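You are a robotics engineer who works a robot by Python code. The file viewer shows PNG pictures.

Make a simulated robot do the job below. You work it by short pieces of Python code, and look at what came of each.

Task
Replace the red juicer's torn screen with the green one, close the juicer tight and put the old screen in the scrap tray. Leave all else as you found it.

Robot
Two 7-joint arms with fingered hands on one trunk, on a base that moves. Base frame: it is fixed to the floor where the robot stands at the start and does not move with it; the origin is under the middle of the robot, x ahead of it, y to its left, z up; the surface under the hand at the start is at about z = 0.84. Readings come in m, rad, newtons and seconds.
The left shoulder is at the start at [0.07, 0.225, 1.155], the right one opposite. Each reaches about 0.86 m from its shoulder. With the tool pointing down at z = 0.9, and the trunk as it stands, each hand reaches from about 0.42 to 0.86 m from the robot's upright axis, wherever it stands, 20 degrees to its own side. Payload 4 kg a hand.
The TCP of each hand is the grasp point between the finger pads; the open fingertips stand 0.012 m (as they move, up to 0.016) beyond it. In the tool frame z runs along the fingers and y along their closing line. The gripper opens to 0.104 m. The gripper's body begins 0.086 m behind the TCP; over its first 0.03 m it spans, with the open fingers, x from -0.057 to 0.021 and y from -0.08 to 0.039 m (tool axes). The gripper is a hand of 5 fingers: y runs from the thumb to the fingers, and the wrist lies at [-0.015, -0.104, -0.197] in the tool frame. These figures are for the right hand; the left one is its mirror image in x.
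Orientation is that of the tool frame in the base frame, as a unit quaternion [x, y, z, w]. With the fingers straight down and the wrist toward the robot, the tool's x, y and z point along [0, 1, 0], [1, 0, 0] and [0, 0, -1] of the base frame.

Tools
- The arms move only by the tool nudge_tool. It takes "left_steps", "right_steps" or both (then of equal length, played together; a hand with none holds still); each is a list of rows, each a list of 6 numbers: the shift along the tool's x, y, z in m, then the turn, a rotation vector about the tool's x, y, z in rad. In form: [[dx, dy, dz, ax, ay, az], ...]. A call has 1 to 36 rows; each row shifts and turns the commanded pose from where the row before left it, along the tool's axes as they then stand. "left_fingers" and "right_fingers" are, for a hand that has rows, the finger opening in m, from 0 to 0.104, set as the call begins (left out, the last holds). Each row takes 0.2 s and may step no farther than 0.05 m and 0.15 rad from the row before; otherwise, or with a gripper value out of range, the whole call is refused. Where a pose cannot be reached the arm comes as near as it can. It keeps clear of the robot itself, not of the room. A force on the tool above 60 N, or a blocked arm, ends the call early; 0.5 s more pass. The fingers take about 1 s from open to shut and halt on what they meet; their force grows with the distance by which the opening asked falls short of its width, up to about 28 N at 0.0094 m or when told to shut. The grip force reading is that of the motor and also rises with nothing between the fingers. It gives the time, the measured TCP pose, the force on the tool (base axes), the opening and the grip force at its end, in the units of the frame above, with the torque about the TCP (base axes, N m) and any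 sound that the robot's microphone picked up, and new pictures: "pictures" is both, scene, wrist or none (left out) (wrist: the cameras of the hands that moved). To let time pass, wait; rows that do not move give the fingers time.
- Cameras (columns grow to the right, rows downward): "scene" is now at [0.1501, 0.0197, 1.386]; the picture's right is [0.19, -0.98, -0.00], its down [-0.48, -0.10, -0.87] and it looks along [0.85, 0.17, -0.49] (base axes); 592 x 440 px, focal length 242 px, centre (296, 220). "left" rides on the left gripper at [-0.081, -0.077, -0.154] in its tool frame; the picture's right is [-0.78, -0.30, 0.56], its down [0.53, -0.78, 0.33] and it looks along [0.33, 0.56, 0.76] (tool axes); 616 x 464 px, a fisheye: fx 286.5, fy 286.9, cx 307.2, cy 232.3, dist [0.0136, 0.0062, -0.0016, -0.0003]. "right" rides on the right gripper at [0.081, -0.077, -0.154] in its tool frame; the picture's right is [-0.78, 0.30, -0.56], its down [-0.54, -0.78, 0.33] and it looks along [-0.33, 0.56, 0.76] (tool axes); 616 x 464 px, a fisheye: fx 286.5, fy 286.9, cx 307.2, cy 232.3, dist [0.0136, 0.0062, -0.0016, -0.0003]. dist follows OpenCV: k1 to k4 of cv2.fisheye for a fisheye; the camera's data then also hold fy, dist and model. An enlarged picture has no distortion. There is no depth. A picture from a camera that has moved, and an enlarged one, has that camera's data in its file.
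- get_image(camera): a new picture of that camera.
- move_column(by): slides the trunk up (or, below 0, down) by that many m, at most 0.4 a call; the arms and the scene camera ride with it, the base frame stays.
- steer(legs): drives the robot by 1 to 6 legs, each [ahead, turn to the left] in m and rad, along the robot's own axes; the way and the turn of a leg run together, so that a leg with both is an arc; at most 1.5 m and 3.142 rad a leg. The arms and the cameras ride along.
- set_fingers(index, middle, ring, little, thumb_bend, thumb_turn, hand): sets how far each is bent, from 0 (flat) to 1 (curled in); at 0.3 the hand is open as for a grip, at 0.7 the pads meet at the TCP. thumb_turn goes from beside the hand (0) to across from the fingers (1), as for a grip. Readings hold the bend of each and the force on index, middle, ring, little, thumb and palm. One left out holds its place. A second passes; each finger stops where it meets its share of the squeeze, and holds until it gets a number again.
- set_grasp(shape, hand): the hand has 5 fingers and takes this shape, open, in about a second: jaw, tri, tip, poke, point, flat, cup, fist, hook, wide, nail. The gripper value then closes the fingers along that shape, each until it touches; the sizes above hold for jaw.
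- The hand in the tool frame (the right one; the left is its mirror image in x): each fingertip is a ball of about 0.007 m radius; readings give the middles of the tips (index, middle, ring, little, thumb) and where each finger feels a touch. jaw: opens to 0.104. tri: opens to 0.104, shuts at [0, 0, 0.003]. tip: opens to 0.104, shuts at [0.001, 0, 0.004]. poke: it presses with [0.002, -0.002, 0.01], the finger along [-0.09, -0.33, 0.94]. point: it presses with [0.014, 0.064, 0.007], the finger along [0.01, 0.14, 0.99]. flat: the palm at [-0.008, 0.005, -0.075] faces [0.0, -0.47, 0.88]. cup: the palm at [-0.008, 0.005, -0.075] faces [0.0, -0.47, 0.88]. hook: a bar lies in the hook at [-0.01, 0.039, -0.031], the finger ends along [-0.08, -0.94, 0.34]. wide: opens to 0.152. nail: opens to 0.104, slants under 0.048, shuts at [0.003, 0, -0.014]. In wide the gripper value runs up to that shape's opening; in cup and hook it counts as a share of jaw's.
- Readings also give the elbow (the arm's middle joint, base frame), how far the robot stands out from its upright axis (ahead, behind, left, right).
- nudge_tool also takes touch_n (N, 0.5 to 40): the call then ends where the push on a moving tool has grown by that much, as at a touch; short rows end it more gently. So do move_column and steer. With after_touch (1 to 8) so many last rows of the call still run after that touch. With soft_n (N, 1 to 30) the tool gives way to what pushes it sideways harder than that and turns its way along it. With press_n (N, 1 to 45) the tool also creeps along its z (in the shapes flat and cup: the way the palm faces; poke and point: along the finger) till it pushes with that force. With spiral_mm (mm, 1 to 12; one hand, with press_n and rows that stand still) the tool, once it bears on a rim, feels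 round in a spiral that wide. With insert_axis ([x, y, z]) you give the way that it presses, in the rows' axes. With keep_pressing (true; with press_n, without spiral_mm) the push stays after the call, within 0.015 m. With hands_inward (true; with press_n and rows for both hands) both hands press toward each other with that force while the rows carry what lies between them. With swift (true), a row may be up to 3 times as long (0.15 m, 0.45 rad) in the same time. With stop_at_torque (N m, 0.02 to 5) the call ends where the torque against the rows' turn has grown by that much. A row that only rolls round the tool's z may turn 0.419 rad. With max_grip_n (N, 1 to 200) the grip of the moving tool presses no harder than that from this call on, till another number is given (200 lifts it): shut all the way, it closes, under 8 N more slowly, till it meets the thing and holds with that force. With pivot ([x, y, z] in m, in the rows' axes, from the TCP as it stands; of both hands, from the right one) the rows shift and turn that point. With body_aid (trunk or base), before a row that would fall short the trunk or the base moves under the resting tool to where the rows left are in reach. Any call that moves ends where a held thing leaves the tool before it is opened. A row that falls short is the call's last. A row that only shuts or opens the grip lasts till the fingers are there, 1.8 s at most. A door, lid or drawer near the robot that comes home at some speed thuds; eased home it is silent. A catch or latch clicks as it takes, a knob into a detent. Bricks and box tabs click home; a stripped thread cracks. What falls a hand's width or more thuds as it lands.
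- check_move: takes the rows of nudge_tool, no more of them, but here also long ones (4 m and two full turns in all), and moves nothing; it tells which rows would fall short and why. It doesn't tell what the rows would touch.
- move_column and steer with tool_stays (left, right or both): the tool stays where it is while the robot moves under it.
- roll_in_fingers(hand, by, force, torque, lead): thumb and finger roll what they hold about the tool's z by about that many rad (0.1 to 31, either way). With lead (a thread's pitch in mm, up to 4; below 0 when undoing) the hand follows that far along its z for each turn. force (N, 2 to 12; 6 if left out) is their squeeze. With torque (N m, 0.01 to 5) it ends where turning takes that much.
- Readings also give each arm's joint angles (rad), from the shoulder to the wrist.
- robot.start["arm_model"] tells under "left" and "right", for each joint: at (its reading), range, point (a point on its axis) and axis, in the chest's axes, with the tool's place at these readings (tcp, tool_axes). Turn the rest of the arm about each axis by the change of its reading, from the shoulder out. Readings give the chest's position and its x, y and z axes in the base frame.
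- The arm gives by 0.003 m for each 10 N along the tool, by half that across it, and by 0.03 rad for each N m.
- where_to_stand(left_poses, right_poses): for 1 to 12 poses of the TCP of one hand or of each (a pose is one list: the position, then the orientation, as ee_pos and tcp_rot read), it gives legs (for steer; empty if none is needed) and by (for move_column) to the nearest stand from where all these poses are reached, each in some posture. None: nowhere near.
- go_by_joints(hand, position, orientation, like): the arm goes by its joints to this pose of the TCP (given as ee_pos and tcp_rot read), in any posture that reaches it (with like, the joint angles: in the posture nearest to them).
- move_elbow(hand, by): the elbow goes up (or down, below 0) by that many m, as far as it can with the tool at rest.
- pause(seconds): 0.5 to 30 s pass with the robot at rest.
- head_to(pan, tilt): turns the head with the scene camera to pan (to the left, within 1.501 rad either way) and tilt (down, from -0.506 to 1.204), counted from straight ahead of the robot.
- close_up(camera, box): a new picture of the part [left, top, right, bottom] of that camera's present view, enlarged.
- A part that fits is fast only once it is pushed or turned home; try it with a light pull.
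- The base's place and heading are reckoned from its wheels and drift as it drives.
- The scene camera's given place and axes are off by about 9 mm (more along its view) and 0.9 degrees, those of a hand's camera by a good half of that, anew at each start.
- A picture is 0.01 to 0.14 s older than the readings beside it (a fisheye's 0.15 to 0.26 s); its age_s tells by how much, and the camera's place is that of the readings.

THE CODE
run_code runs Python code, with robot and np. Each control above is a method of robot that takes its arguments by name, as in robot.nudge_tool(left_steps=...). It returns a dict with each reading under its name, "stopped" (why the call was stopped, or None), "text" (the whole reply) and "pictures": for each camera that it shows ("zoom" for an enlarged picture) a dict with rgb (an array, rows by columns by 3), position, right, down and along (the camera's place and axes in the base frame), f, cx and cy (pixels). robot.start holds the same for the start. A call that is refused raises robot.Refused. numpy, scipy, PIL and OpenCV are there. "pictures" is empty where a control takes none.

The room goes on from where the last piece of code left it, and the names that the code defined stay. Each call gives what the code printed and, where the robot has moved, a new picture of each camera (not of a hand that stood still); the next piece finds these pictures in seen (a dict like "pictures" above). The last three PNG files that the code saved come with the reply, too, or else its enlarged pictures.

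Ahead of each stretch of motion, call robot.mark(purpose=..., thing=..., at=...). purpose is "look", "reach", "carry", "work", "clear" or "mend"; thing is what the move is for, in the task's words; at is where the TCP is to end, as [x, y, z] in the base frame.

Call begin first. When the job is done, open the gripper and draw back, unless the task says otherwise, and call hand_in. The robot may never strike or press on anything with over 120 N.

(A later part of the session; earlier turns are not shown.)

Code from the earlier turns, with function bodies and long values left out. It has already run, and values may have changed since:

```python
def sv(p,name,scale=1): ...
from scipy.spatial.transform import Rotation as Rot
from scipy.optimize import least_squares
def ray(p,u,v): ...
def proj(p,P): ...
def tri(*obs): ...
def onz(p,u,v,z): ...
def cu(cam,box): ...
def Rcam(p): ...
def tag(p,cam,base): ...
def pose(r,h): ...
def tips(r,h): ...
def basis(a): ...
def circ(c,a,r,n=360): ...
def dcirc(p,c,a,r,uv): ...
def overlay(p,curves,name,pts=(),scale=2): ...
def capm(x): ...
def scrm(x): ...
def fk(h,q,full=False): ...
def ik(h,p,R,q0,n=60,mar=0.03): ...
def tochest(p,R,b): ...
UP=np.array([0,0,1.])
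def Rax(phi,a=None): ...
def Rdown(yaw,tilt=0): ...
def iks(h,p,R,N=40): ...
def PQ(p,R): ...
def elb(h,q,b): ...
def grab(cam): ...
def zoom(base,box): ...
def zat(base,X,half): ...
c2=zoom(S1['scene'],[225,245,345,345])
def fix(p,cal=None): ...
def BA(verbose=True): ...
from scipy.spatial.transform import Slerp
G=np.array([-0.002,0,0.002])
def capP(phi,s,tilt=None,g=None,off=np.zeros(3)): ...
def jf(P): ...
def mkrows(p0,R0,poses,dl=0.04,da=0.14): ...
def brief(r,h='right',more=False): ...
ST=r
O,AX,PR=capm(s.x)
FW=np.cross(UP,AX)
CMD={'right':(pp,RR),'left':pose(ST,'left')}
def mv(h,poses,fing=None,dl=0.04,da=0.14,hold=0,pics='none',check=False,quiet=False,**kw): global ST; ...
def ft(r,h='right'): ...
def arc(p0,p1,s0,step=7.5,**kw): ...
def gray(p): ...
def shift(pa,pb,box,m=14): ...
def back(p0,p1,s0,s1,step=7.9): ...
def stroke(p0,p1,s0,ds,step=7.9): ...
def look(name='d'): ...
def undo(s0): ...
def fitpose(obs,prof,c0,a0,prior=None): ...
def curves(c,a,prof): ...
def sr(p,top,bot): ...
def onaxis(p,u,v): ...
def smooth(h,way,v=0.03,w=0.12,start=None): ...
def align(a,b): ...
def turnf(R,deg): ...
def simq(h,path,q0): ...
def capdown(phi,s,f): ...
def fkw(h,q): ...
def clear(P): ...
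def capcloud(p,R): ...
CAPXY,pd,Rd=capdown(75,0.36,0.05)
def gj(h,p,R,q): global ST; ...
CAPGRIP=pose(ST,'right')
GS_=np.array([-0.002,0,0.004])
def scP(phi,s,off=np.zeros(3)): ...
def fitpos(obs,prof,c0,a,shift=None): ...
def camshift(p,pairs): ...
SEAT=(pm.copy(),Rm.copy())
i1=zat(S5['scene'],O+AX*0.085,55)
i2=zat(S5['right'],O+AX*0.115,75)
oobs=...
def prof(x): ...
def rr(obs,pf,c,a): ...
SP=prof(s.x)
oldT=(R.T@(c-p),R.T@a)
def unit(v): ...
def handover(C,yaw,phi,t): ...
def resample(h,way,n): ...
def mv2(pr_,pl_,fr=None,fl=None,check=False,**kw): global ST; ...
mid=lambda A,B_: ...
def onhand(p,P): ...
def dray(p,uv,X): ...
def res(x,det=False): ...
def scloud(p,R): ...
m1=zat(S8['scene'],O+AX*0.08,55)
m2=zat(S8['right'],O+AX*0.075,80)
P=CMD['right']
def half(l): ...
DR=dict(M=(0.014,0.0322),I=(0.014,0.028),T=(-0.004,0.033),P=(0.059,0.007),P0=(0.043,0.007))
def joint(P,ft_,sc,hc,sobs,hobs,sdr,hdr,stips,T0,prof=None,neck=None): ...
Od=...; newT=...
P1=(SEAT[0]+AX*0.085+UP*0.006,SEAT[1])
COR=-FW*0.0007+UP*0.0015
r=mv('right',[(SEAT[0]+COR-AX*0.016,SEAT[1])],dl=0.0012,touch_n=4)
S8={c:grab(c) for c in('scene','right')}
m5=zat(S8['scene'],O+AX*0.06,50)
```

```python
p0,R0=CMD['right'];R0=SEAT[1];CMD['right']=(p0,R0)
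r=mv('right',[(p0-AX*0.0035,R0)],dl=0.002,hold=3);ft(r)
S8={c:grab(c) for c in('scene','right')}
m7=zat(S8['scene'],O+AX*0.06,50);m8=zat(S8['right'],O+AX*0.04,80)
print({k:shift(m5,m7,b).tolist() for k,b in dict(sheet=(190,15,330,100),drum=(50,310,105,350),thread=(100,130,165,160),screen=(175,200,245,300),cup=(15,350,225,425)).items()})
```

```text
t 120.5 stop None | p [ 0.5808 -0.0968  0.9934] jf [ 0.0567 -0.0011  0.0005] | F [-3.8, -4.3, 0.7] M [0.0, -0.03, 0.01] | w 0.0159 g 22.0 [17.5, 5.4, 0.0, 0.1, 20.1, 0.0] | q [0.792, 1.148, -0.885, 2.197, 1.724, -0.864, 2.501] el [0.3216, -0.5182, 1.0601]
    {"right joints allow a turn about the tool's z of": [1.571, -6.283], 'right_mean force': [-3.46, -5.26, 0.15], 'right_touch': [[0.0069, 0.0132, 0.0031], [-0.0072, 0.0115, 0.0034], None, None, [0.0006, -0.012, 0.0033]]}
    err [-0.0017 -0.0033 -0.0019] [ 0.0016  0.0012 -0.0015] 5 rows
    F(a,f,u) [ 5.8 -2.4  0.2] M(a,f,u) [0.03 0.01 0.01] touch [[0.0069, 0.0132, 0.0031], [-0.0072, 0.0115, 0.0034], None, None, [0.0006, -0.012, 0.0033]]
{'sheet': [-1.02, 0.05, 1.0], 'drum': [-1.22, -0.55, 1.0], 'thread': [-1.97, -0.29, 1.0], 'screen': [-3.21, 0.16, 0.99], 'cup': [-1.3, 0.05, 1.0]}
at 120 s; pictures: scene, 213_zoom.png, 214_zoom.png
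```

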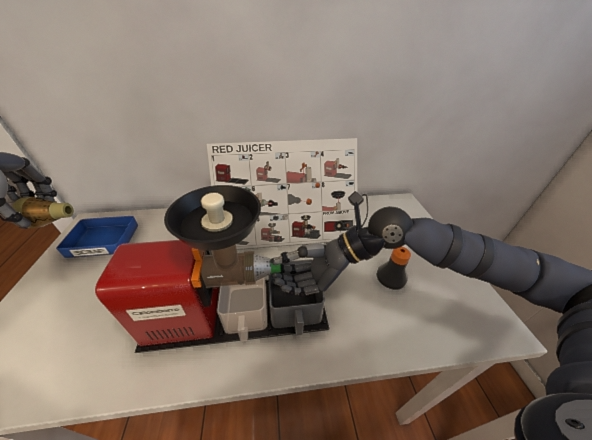

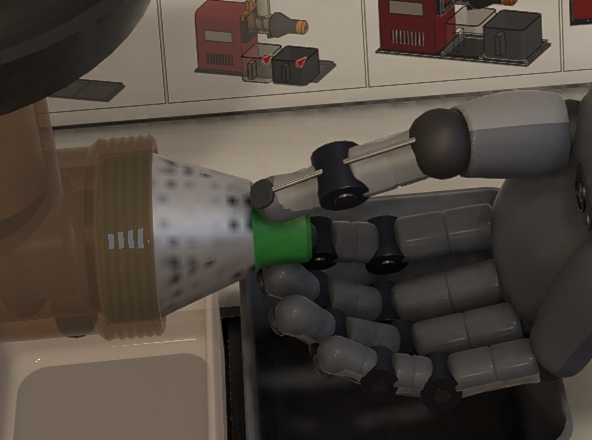

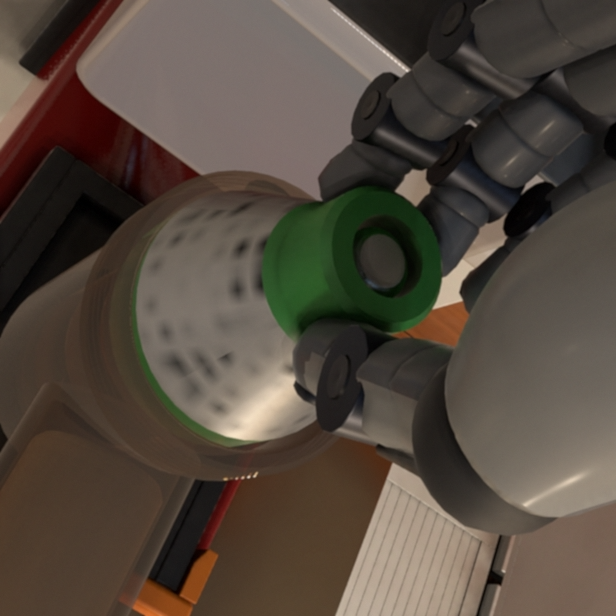

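```python
p0,R0=CMD['right']
Rc=turnf(capP(75,0)[1],-90)
pc=CAPXY+UP*0.063-Rc@G;pc[2]=0.840+0.063+0.002;print(pc,CAPGRIP[0])
sl=Slerp([0,1],Rot.from_matrix([R0,Rc]))
way=[(p0+AX*0.035+UP*0.006,R0),(p0+AX*0.065+UP*0.018,R0),(p0+AX*0.11+UP*0.035,sl(0.12).as_matrix()),(O+AX*0.26+UP*0.04+FW*0.025,sl(0.6).as_matrix()),(pc+UP*0.085-AX*0.008,sl(0.97).as_matrix()),(pc+UP*0.065,Rc)]
path=[(p0+AX*0.001,R0),(p0+AX*0.003,R0)]+smooth('right',way,v=0.024,w=0.11,start=(p0+AX*0.003,R0))
mv('right',path+[(pc,Rc)],da=.149,dl=.049,check=True)
robot.mark(purpose='clear',thing="green screen",at=[float(x) for x in way[1][0]])
r=mv('right',path[:5],fing=0.058,da=.149,dl=.049) if False else None
robot.mark(purpose='reach',thing="red juicer's end cap",at=[float(x) for x in pc])
r=mv('right',path,fing=0.06,da=.149,dl=.049)
S9={c:grab(c) for c in('scene','right')}
n0=zat(S9['scene'],O+AX*0.06,50);n1=zat(S9['scene'],CAPXY+UP*0.07,45);n2=zat(S9['right'],CAPXY+UP*0.06,75)
P=CMD['right'];T=P[0]+np.array(r['right_fingertips'])@P[1].T
sv(n0,'o0.png');overlay(n1,curves(CAPXY,UP,PR),'o1.png',T);overlay(onhand(n2,P),curves(CAPXY,UP,PR),'o2.png',T)
```

```text
[ 0.5765 -0.4022  0.905 ] [ 0.5779 -0.3981  0.9042]
26 every row is in reach
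right fingertips at the last pose, as now bent (base frame): [[0.593, -0.403, 0.896], [0.583, -0.418, 0.9], [0.573, -0.431, 0.906], [0.569, -0.443, 0.92], [0.561, -0.395, 0.898]]
t 125.7 stop None | p [ 0.5762 -0.3996  0.9673] jf [ 0.3552  0.0499 -0.0256] | F [-0.8, 0.0, 0.2] M [-0.03, 0.0, 0.07] | w 0.0595 g 0.2 [0.0, 0.0, 0.1, 0.1, 0.1, 0.0] | q [0.963, 1.431, -0.897, 2.271, 0.897, -1.595, 1.148] el [0.2621, -0.5478, 1.131]
    {"right joints allow a turn about the tool's z of": [0.524, -4.014]}
    err [-0.0003  0.0026 -0.0027] [0.0037 0.0009 0.0084] 24 rows
at 126 s; pictures: scene, right, o0.png, o1.png, o2.png
```

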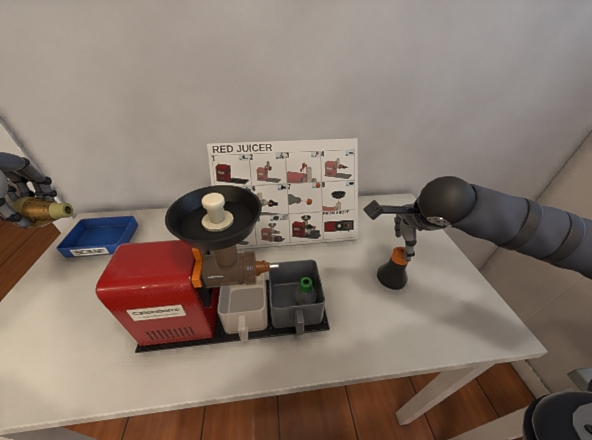

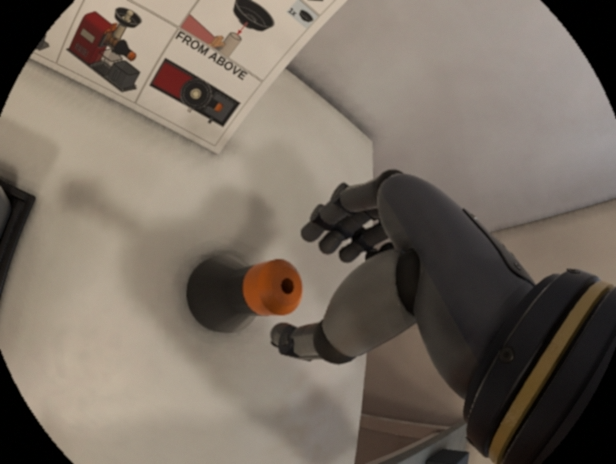

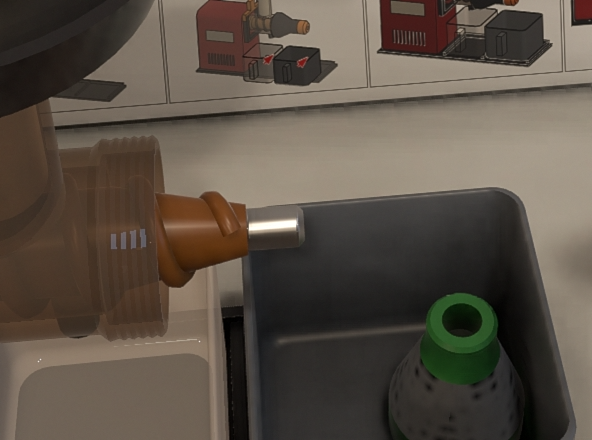

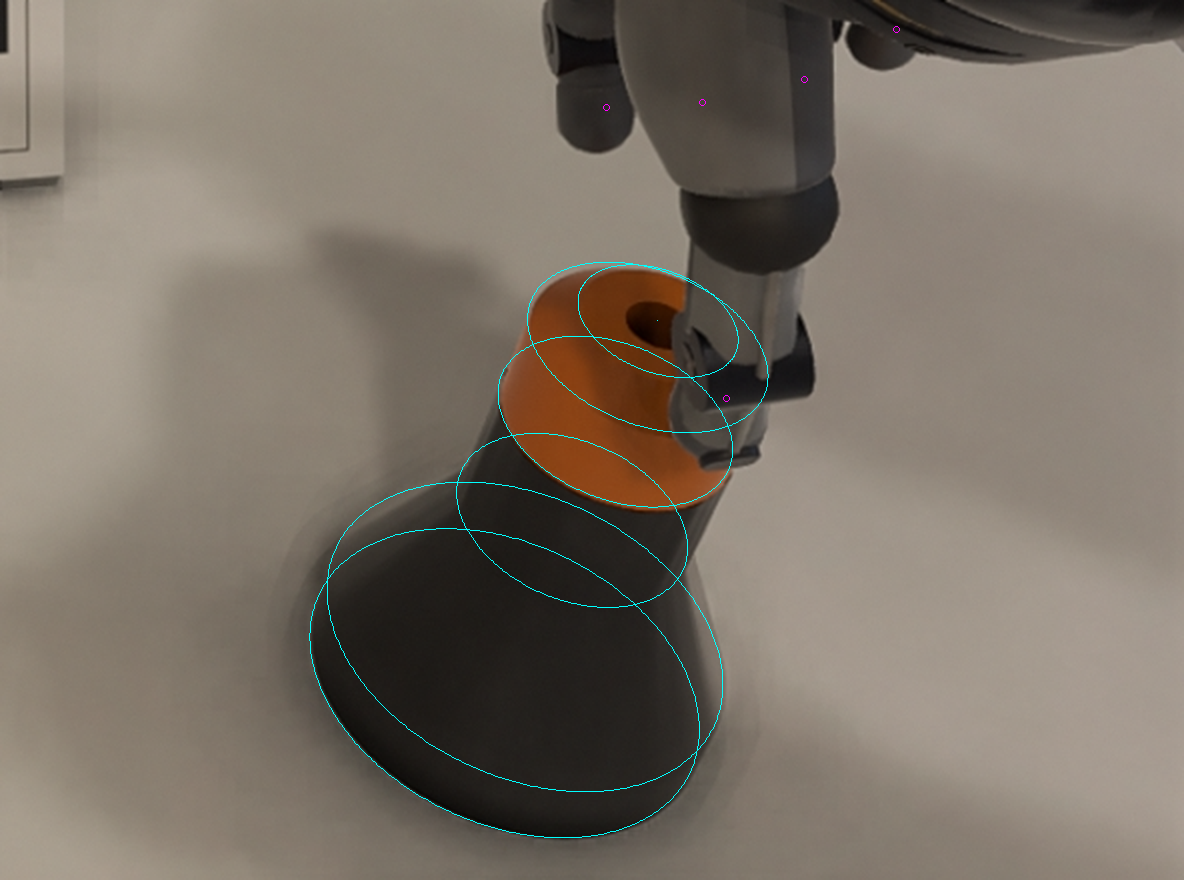

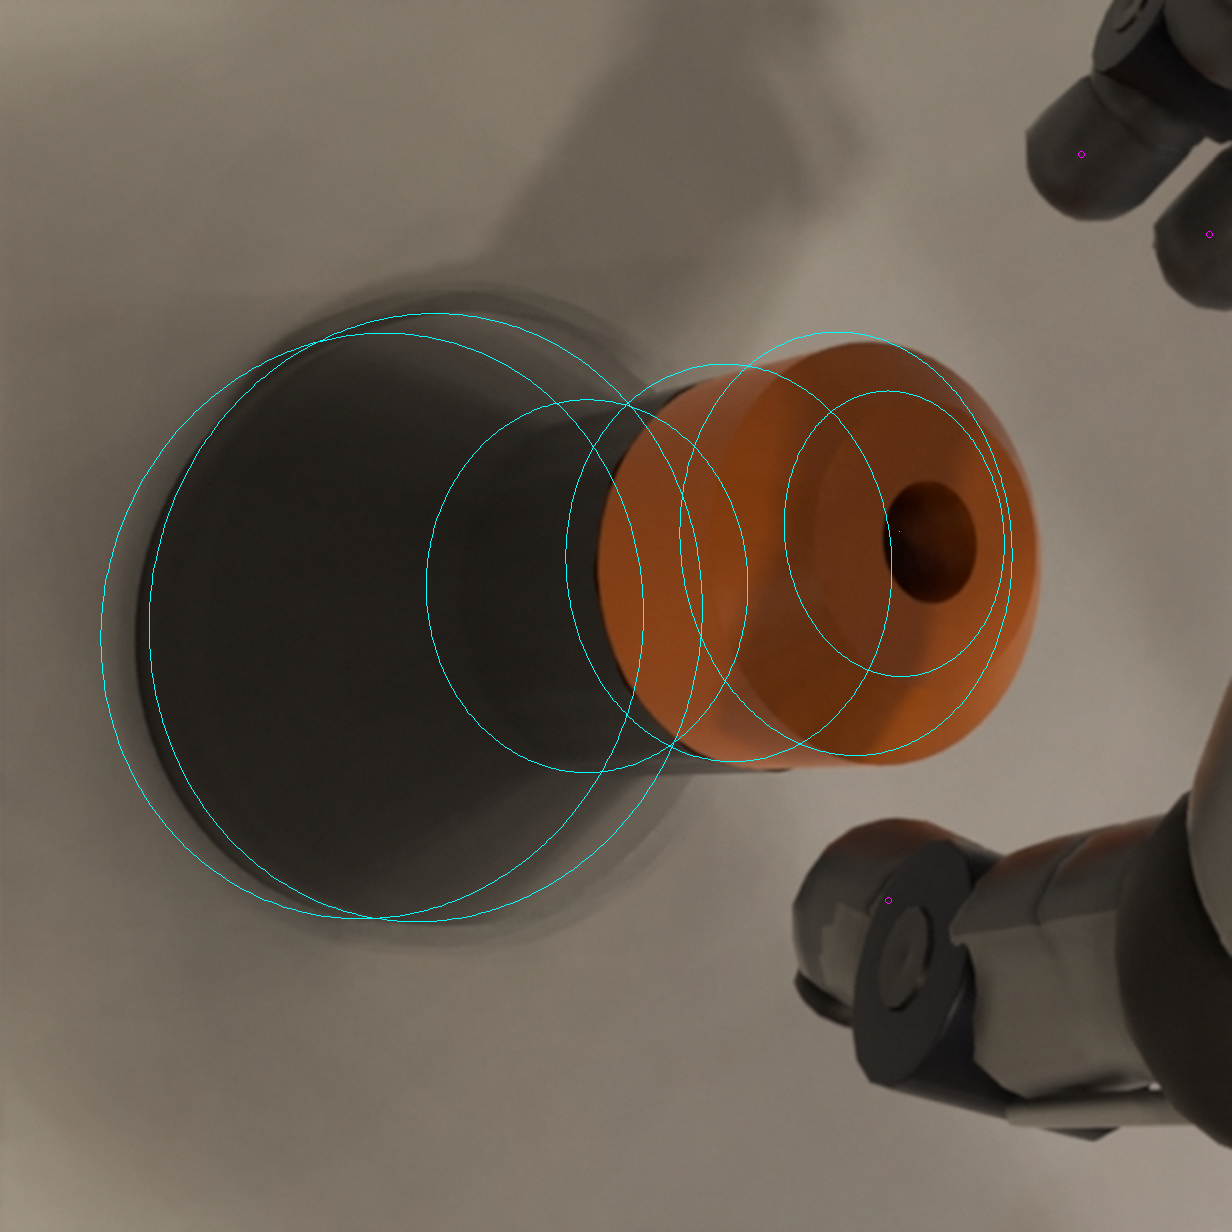

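```python
q1=zoom(S9['scene'],[262,250,342,340]);
q2=zoom(S9['scene'],[225,245,345,345])
print({k:shift(c2,q2,b).tolist() for k,b in dict(drum=(15,100,110,180),cupR=(330,270,400,400),cupL=(60,290,150,425),plate=(455,330,505,385)).items()})
print(ST['text'][-400:])
```

```text
{'drum': [0.25, 3.08, 1.0], 'cupR': [-0.08, 1.67, 0.98], 'cupL': [0.06, 1.66, 1.0], 'plate': [-0.72, 1.37, 1.0]}
595, 1.148]
right_elbow: [0.2621, -0.5478, 1.131]
right joints allow a turn about the tool's z of: [0.524, -4.014]
trunk travel left (down, up): [-0.652, 0.288]
robot x, y, heading: [0.136, 0.0008, 0.001]
stands out: [0.674, 0.27, 0.564, 0.621]
chest position: [0.1354, 0.0013, 1.1558]
chest axes: [[1.0, 0.0005, 0.0001], [-0.0005, 1.0, 0.0002], [-0.0001, -0.0002, 1.0]]
head pan, tilt: [-0.3, 0.721]
at 126 s; pictures: 224_zoom.png, 225_zoom.png
```

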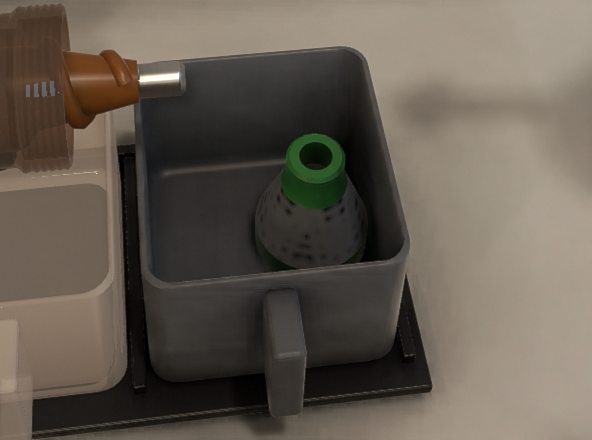

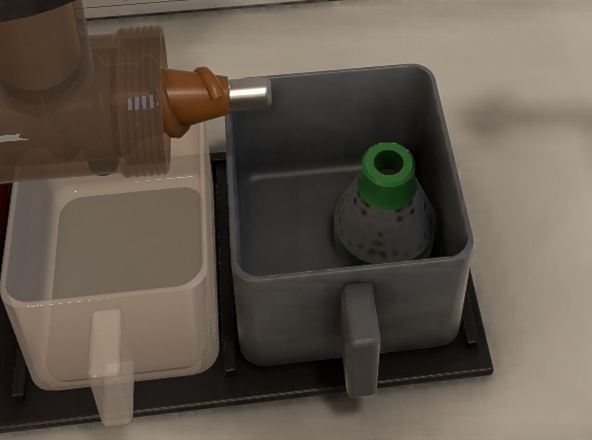

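```python
obs=[(q1,'H',[(299,156),(315,142),(332,156),(316,171)]),(q1,'D',[(286,158),(346,158),(315,133)]),(q1,'C',[(281,183),(313,209),(347,188)]),(q1,'B',[(255,225),(367,228),(278,261)])]
for zf in(0.848,0.851,0.854):
    s=least_squares(lambda x:rr(obs,SP,np.array([x[0],x[1],zf]),UP),[0.57,-0.16],x_scale=.01,loss='soft_l1',f_scale=.5);print(zf,s.x,jf(np.r_[s.x,zf]),np.round(s.fun,1))
for zr in(0.931,0.934):
    print(zr,{n:np.round(jf(onz(fix(q1),*uv,zr))[0,:2],4).tolist() for n,uv in dict(far=(250,55),right=(385,150),near=(280,269),left=(140,170),pin=(184,77)).items()})
print(onaxis(q1,184,77))
```

```text
0.848 [ 0.5804 -0.1608] [[ 0.1197  0.0102 -0.1449]] [0.2 0.1 0.3 0.2 0.5 1.  0.5 0.3 0.2 0.1 0.5 0.1 1. ]
0.851 [ 0.5785 -0.16  ] [[ 0.1192  0.0082 -0.1419]] [0.3 0.  0.3 0.2 0.4 0.9 0.4 0.4 0.3 0.  0.3 0.  0.7]
0.854 [ 0.5766 -0.1592] [[ 0.1188  0.0062 -0.1389]] [0.3 0.2 0.4 0.2 0.3 0.8 0.2 0.5 0.4 0.1 0.1 0.2 0.4]
0.931 {'far': [0.0949, 0.0597], 'right': [0.1487, -0.0017], 'near': [0.0942, -0.0541], 'left': [0.0394, 0.0003], 'pin': [0.0623, 0.0498]}
0.934 {'far': [0.0946, 0.0572], 'right': [0.148, -0.0038], 'near': [0.0939, -0.0558], 'left': [0.0395, -0.0018], 'pin': [0.0623, 0.0474]}
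[0.0606 0.0006]
at 126 s; pictures: none, as the robot has not moved
```

```python
GC=np.array([0.5785,-0.160,0.851])
RM=Rdown(np.radians(15)-0.1844)
pm=GC+UP*0.0565-RM@GS_
robot.mark(purpose='mend',thing="green screen: take it out of the pulp cup",at=[float(x) for x in pm])
way=[(np.array([0.578,-0.30,1.005]),mid(CMD['right'][1],RM)),(pm+UP*0.075,RM)]
path=smooth('right',way,v=0.03,w=0.11)
mv('right',path+[(pm,RM)],da=.149,dl=.049,check=True)
r=mv('right',path,da=.149,dl=.049)
r=robot.set_grasp(shape='tri',hand='right');ST=r;brief(r);print(r['right_fingertips'],r['right_bend'])
S9={c:grab(c) for c in('scene','right')}
n1=zat(S9['scene'],GC+UP*0.11,60);n2=zat(S9['right'],GC+UP*0.06,110)
P=CMD['right'];T=P[0]+np.array(r['right_fingertips'])@P[1].T
overlay(n1,curves(GC,UP,SP),'o1.png',T);overlay(onhand(n2,P),curves(GC,UP,SP),'o2.png',T)
```

```text
11 every row is in reach
right fingertips at the last pose, as now bent (base frame): [[0.614, -0.148, 0.905], [0.615, -0.165, 0.905], [0.617, -0.182, 0.909], [0.619, -0.196, 0.921], [0.539, -0.16, 0.906]]
t 128.0 stop None | p [ 0.5756 -0.1592  0.9848] jf [ 0.119   0.0052 -0.0081] | F [-0.6, 0.3, 1.3] M [-0.01, 0.01, -0.02] | w 0.0595 g 0.1 [0.0, 0.0, 0.0, 0.1, 0.1, 0.0] | q [1.145, 0.88, -0.984, 2.396, 0.927, -1.735, 1.187] el [0.4129, -0.4668, 1.075]
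    {"right joints allow a turn about the tool's z of": [2.094, -4.189]}
    err [-0.0027 -0.0012 -0.0017] [ 0.0015 -0.0014 -0.0011] 9 rows
t 128.9 stop None | p [ 0.5756 -0.1597  0.985 ] jf [ 0.1195  0.0053 -0.0079] | F [0.4, -0.3, -0.1] M [0.02, 0.01, -0.01] | w 0.1025 g 0.0 [0.0, 0.0, 0.0, 0.1, 0.1, 0.0] | q [1.143, 0.881, -0.984, 2.396, 0.927, -1.733, 1.187] el [0.4117, -0.4682, 1.0737]
[[0.009, 0.0585, 0.0028], [-0.0091, 0.0582, 0.0035], [-0.0247, -0.0073, -0.0502], [-0.0362, -0.009, -0.055], [0.0006, -0.0594, 0.002]] [0.3, 0.3, 0.92, 0.93, 0.3, 0.97]
at 129 s; pictures: scene, right, o1.png, o2.png
```

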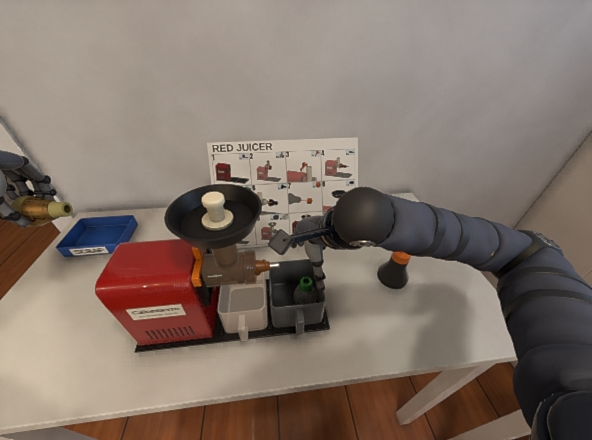

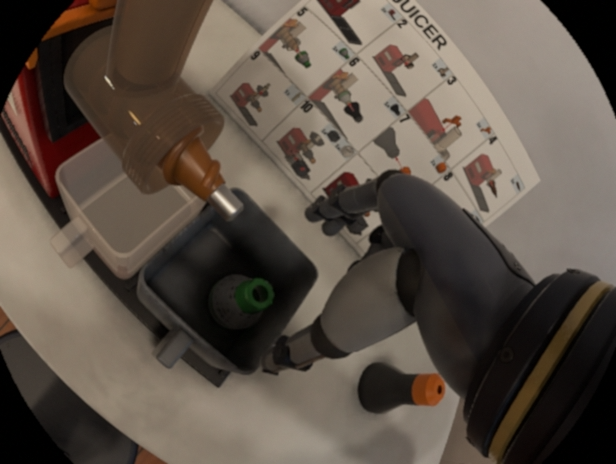

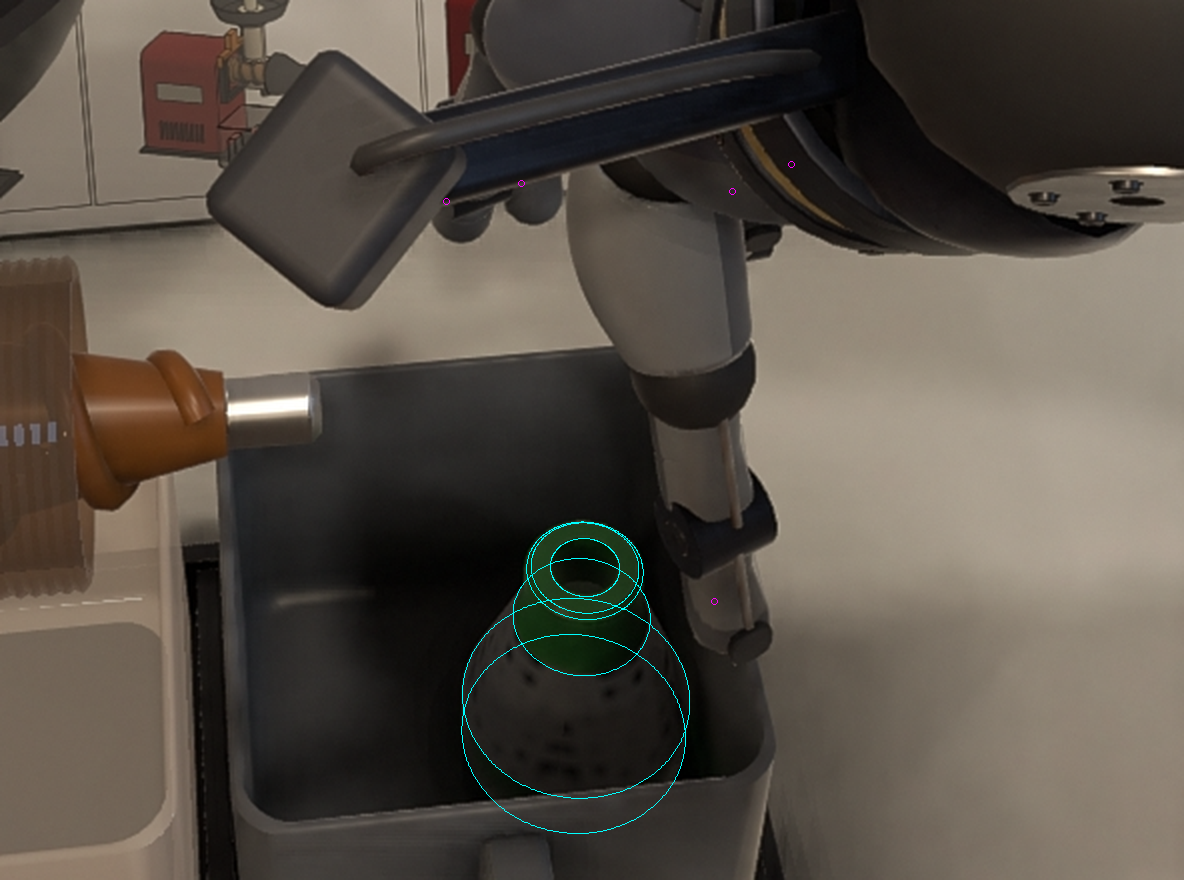

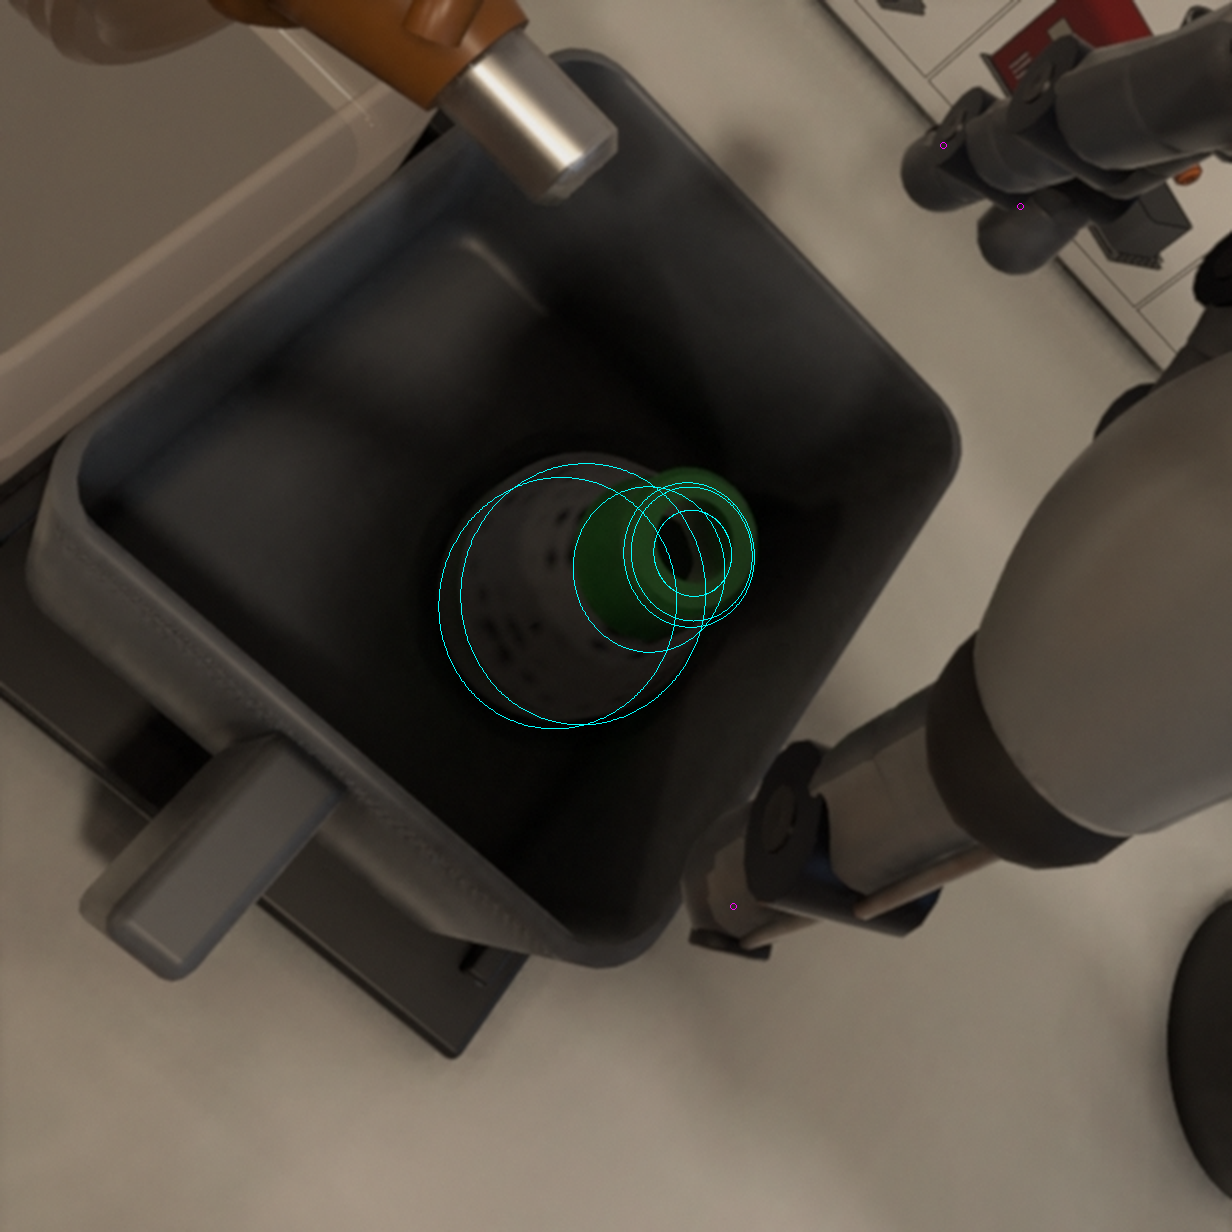

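```python
g=robot.get_image(camera='right');print(g.get('right_fingertips'),g.get('right_width'))
N2=onhand(n2,P)
obs=[(N2,'H',half([(654,537),(692,495),(733,540),(697,581)])),(N2,'D',half([(756,535),(688,467),(700,612)])),(N2,'C',half([(574,555),(590,500),(600,618),(645,640)]))]
def res(x): return rr(obs,SP,GC+x,UP)+[(x[2]-0.0015)/0.001]+list((x[:2]-[0.0027,0.0012])/0.003)
s=least_squares(res,np.zeros(3)+1e-4,x_scale=.01,loss='soft_l1',f_scale=.5);print(s.x,np.round(s.fun,1))
GT=np.array([-0.0005,0,0.004])
pm=GC+s.x+UP*0.057-RM@GT;print(pm)
r=mv('right',[CMD['right'],(pm+UP*0.05,RM),(pm+UP*0.035,RM)],fing=0.046,dl=0.015);print(r['right_fingertips'])
r=mv('right',[(pm,RM)],dl=0.005,touch_n=3);ft(r);print(r['right_fingertips'])
S9={c:grab(c) for c in('scene','right')}
n3=zat(S9['scene'],GC+UP*0.07,45);n4=zat(S9['right'],GC+UP*0.05,100)
```

```text
None None
[0.0019 0.0017 0.0016] [ 0.1  0.1  0.2  0.1  0.3  0.2  0.1  0.1  0.4  0.2  0.5  0.1 -0.3  0.2]
[ 0.5803 -0.1578  0.9136]
t 131.1 stop None | p [ 0.5785 -0.1583  0.9469] jf [ 0.1176  0.0079 -0.046 ] | F [0.2, -0.7, 0.7] M [0.0, -0.02, 0.03] | w 0.0459 g 0.2 [0.0, 0.0, 0.0, 0.0, 0.0, 0.0] | q [1.052, 0.894, -1.042, 2.393, 0.805, -1.66, 1.189] el [0.4012, -0.4701, 1.0553]
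    {"right joints allow a turn about the tool's z of": [1.571, -4.189]}
    err [-0.0018 -0.0005 -0.0017] [ 0.0044 -0.0041 -0.0011] 4 rows
[[0.009, 0.03, 0.004], [-0.009, 0.0305, 0.004], [-0.0249, -0.0074, -0.0548], [-0.0357, -0.0079, -0.062], [0.0002, -0.0312, 0.0033]]
t 132.5 stop stopped in row 5 (right hand): the force on the tool changed by as much as was asked; the commanded pose now lies on the row's line, as far along as the tool got | p [ 0.5804 -0.1577  0.9339] jf [ 0.1167  0.0096 -0.059 ] | F [-0.1, 0.2, 0.4] M [0.0, -0.06, 0.0] | w 0.0463 g 0.1 [0.0, 0.3, 0.1, 0.1, 0.0, 0.0] | q [1.019, 0.892, -1.061, 2.384, 0.756, -1.637, 1.19] el [0.3991, -0.4696, 1.0486]
    {"right joints allow a turn about the tool's z of": [1.571, -4.189], 'stopped in row 5 (right hand)': "the force on the tool changed by as much as was asked; the commanded pose now lies on the row's line, as far along as the tool got"}
    err [0. 0. 0.] [0. 0. 0.] 7 rows
    F(a,f,u) [-0.2 -0.1  0.4] M(a,f,u) [0.06 0.01 0.  ] touch None
[[0.009, 0.03, 0.004], [-0.009, 0.0305, 0.004], [-0.0249, -0.0074, -0.0548], [-0.0357, -0.0079, -0.062], [0.0002, -0.0312, 0.0033]]
at 133 s; pictures: scene, right, 239_zoom.png, 240_zoom.png
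```

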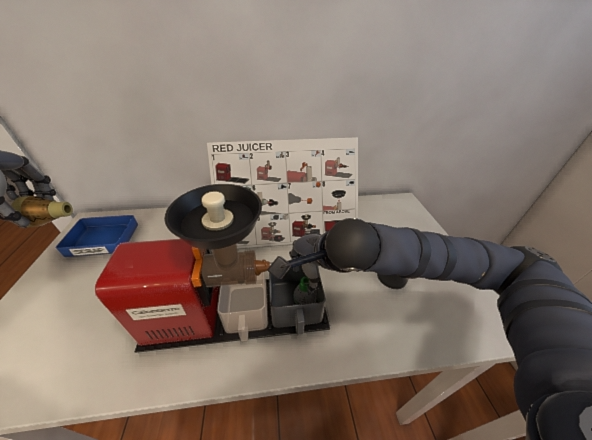

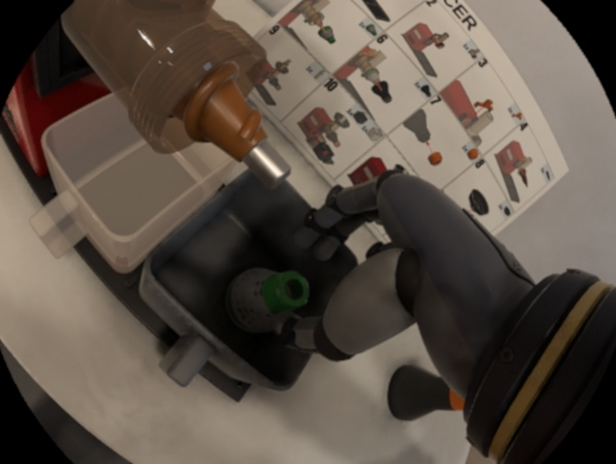

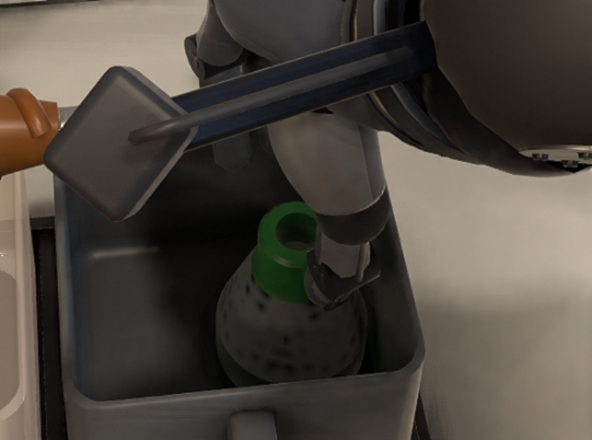

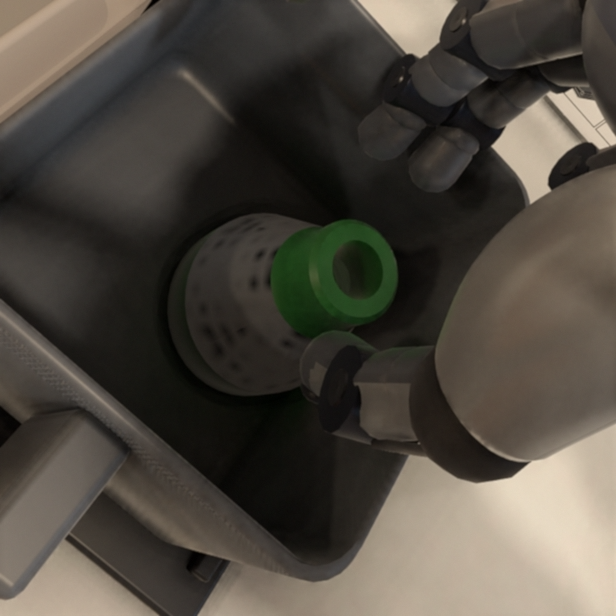

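```python
p0=CMD['right'][0];CMD['right']=(p0,RM)
yv=RM[:,1]
tg=np.array([p0[0],p0[1],0.912])-yv*0.003
r=mv('right',[(p0,RM),(p0-yv*0.003,RM),(tg,RM)],fing=0.036,dl=0.004,touch_n=3);ft(r);print(r['right_fingertips'])
S9={c:grab(c) for c in('scene','right')}
n3=zat(S9['scene'],GC+UP*0.07,45);n4=zat(S9['right'],GC+UP*0.05,100)
```

```text
t 134.9 stop None | p [ 0.5749 -0.1568  0.9116] jf [ 0.1168  0.0041 -0.0813] | F [-0.6, -0.6, -0.3] M [-0.01, -0.01, 0.01] | w 0.0361 g 0.1 [0.1, 0.5, 0.0, 0.0, 0.0, 0.0] | q [0.969, 0.899, -1.093, 2.388, 0.689, -1.604, 1.201] el [0.3921, -0.4663, 1.0371]
    {"right joints allow a turn about the tool's z of": [1.571, -4.189], 'right_touch': [None, [-0.01, 0.0536, -0.0213], None, None, None]}
    err [-0.0025  0.0011 -0.0004] [ 0.0043 -0.0012  0.0004] 8 rows
    F(a,f,u) [ 0.7 -0.5 -0.3] M(a,f,u) [ 0.01 -0.01  0.01] touch [None, [-0.01, 0.0536, -0.0213], None, None, None]
[[0.0091, 0.0245, 0.0041], [-0.0098, 0.0251, 0.0035], [-0.0249, -0.0074, -0.0548], [-0.0365, -0.0077, -0.0621], [0.0005, -0.0259, 0.0034]]
at 135 s; pictures: scene, right, 245_zoom.png, 246_zoom.png
```

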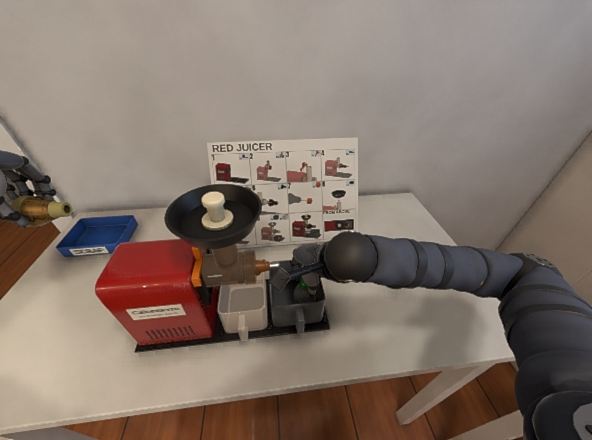

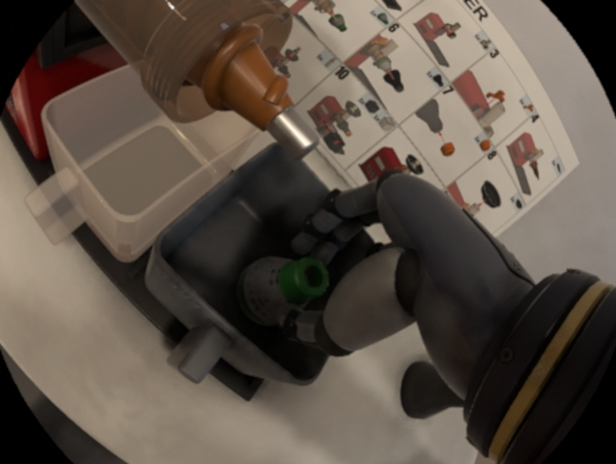

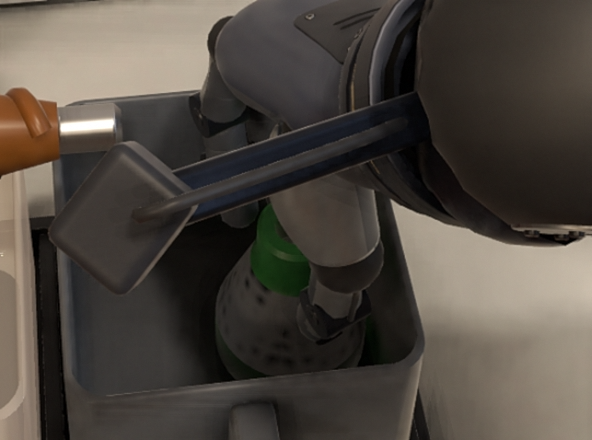

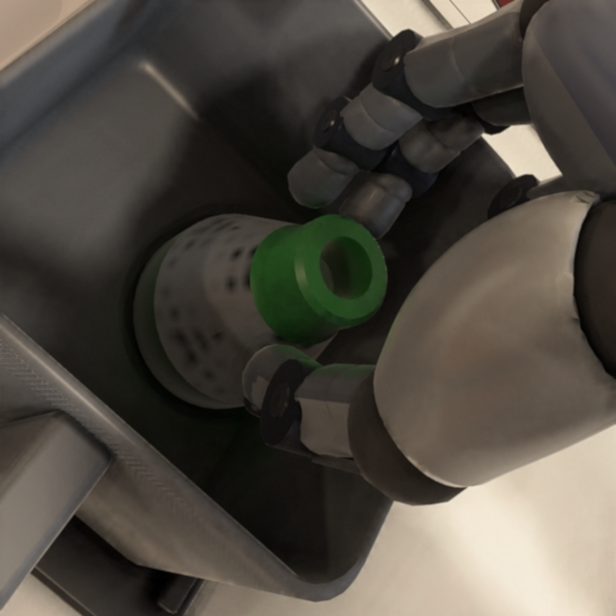

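```python
r=mv('right',None,fing=0.009,hold=2);ft(r);print(r['right_fingertips'])
assert r['right_finger forces'][4]>5
p0=CMD['right'][0]
r=mv('right',[(p0+UP*0.006-AX*0.002-FW*0.003,RM),(p0+UP*0.02-AX*0.006-FW*0.005,RM),(p0+UP*0.045-AX*0.007-FW*0.005,RM)],dl=0.015);ft(r)
S9={c:grab(c) for c in('scene','right')}
n3=zat(S9['scene'],GC+UP*0.07,45);n4=zat(S9['right'],GC+UP*0.08,100)
```

```text
t 136.4 stop None | p [ 0.575  -0.1565  0.9121] jf [ 0.1165  0.0041 -0.0808] | F [0.4, -0.3, 1.6] M [0.01, -0.02, -0.01] | w 0.0205 g 20.2 [6.4, 11.5, 0.0, 0.0, 16.6, 0.0] | q [0.97, 0.899, -1.093, 2.388, 0.691, -1.604, 1.201] el [0.3921, -0.4663, 1.0371]
    {"right joints allow a turn about the tool's z of": [1.571, -4.189], 'right_mean force': [-0.17, 0.11, 0.71], 'right_touch': [[0.0056, 0.0107, 0.0039], [-0.0069, 0.0151, 0.0064], None, None, [0.0005, -0.0092, 0.0018]]}
    err [-0.0024  0.0014  0.0001] [ 0.0043 -0.0012  0.0004] 2 rows
    F(a,f,u) [-0.1 -0.2  0.7] M(a,f,u) [ 0.02  0.01 -0.01] touch [[0.0056, 0.0107, 0.0039], [-0.0069, 0.0151, 0.0064], None, None, [0.0005, -0.0092, 0.0018]]
[[0.009, 0.0139, 0.0027], [-0.0086, 0.0171, 0.0038], [-0.0252, -0.0081, -0.0622], [-0.0361, -0.0068, -0.0681], [-0.0001, -0.0141, 0.002]]
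t 137.7 stop None | p [ 0.5726 -0.1493  0.9569] jf [ 0.1099  0.0004 -0.036 ] | F [0.0, 0.1, 0.2] M [0.03, 0.01, -0.01] | w 0.02 g 19.5 [5.7, 11.4, 0.0, 0.0, 15.5, 0.0] | q [1.066, 0.85, -1.021, 2.407, 0.82, -1.723, 1.208] el [0.4151, -0.4646, 1.0493]
    {"right joints allow a turn about the tool's z of": [1.571, -4.189], 'right_touch': [[0.0052, 0.0113, 0.0031], [-0.0081, 0.0145, 0.0041], None, None, [-0.0017, -0.0112, 0.0022]]}
    err [-0.0012  0.0008 -0.0001] [ 0.0043 -0.0012  0.0004] 4 rows
    F(a,f,u) [-0.1 -0.   0.2] M(a,f,u) [-0.02  0.03 -0.01] touch [[0.0052, 0.0113, 0.0031], [-0.0081, 0.0145, 0.0041], None, None, [-0.0017, -0.0112, 0.0022]]
at 138 s; pictures: scene, right, 252_zoom.png, 253_zoom.png
```

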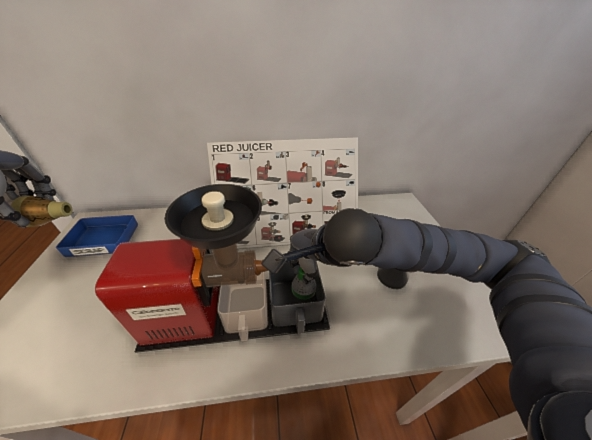

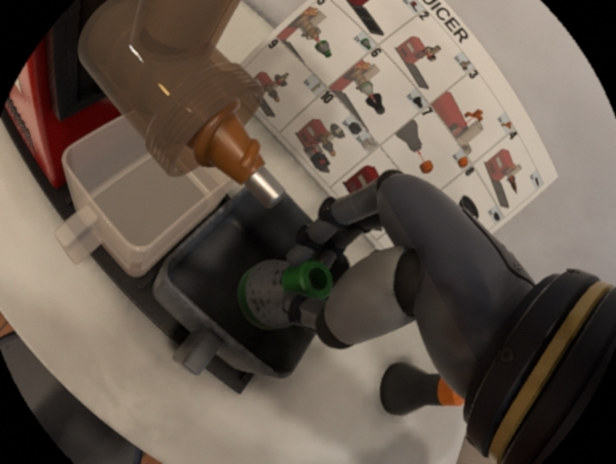

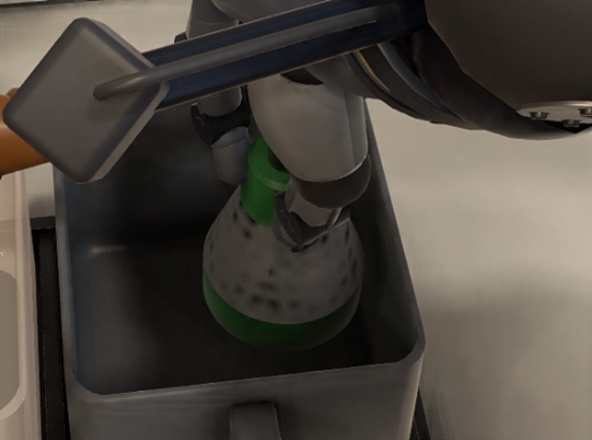

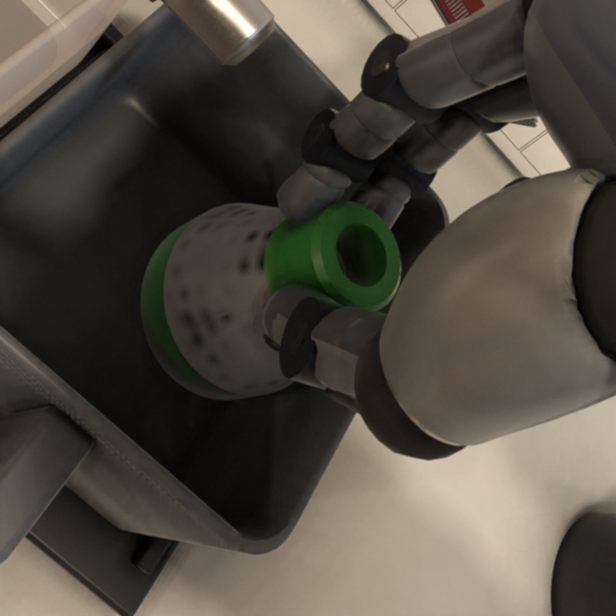

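```python
p0=CMD['right'][0]
sl=Slerp([0,1],Rot.from_matrix([RM,SEAT[1]]))
PRE=(SEAT[0]+COR+AX*0.078,SEAT[1])
way=[(p0+UP*0.058,RM),(O+AX*0.135+UP*0.03,sl(0.25).as_matrix()),(O+AX*0.155+UP*0.025,sl(0.65).as_matrix()),PRE]
path=smooth('right',way,v=0.025,w=0.115)
print([tuple(np.round([jf(scloud(*P))[:,0].min(),jf(scloud(*P))[:,0].max(),scloud(*P)[:,2].min()],3).tolist()) for P in path])
print(simq('right',path,ST['right_joint angles']))
mv('right',path+[SEAT],da=.149,dl=.049,check=True)
```

```text
[(0.086, 0.14, 0.926), (0.086, 0.14, 0.949), (0.087, 0.141, 0.953), (0.088, 0.143, 0.954), (0.09, 0.146, 0.954), (0.092, 0.148, 0.954), (0.092, 0.151, 0.953), (0.092, 0.155, 0.954), (0.092, 0.158, 0.954), (0.093, 0.161, 0.955), (0.093, 0.164, 0.956), (0.093, 0.166, 0.957), (0.093, 0.168, 0.959), (0.092, 0.169, 0.961), (0.091, 0.168, 0.963), (0.09, 0.167, 0.965), (0.089, 0.166, 0.966), (0.088, 0.163, 0.967), (0.087, 0.16, 0.967), (0.085, 0.157, 0.967), (0.084, 0.153, 0.966), (0.08, 0.149, 0.965)]
(array([ 0.2884,  1.3387, -0.3666,  2.157 ,  2.0021, -0.9439,  2.1587]), np.float64(2.4081390813734514e-06))
24 every row is in reach
right fingertips at the last pose, as now bent (base frame): [[0.589, -0.104, 0.979], [0.572, -0.1, 0.973], [0.542, -0.165, 0.993], [0.529, -0.167, 0.994], [0.577, -0.103, 1.008]]
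at 138 s; pictures: scene
```

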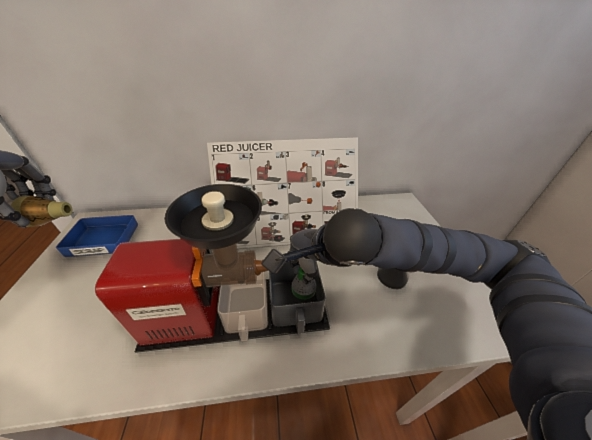

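```python
robot.mark(purpose='mend',thing="green screen: back on to the auger",at=[float(x) for x in SEAT[0]-AX*0.009])
r=mv('right',path,da=.149,dl=.049);ft(r);print(r['right_fingertips'])
S8={c:grab(c) for c in('scene','right')}
u1=zat(S8['scene'],O+AX*0.08,55);u2=zat(S8['right'],O+AX*0.075,80)
P=CMD['right'];c,a=P[0]+P[1]@newT[0],P[1]@newT[1]
overlay(u1,curves(c,a,SP)+curves(Od,AX,DR),'o1.png',P[0]+np.array(r['right_fingertips'])@P[1].T);overlay(onhand(u2,P),curves(c,a,SP)+curves(Od,AX,DR),'o2.png',P[0]+np.array(r['right_fingertips'])@P[1].T)
```

```text
t 142.6 stop None | p [ 0.5634 -0.1828  0.9918] jf [ 0.1445 -0.0025 -0.0011] | F [-0.4, 0.2, -0.6] M [-0.01, 0.06, -0.03] | w 0.0196 g 20.1 [5.7, 12.2, 0.0, 0.0, 15.4, 0.0] | q [0.49, 1.422, -0.627, 2.161, 2.091, -0.853, 2.1] el [0.2496, -0.5475, 1.1092]
    {"right joints allow a turn about the tool's z of": [1.571, -0.698], 'right_touch': [[0.0041, 0.01, 0.0028], [-0.0082, 0.0142, 0.0032], None, None, [-0.0005, -0.0114, 0.0025]]}
    err [-0.001  -0.001  -0.0014] [ 0.0065  0.0079 -0.0026] 22 rows
    F(a,f,u) [-0.1 -0.4 -0.6] M(a,f,u) [-0.06 -0.02 -0.03] touch [[0.0041, 0.01, 0.0028], [-0.0082, 0.0142, 0.0032], None, None, [-0.0005, -0.0114, 0.0025]]
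[[0.0091, 0.0117, 0.0026], [-0.0086, 0.0171, 0.0038], [-0.0253, -0.004, -0.0647], [-0.0371, -0.0051, -0.07], [-0.0005, -0.0156, 0.0024]]
at 143 s; pictures: scene, right, o1.png, o2.png
```

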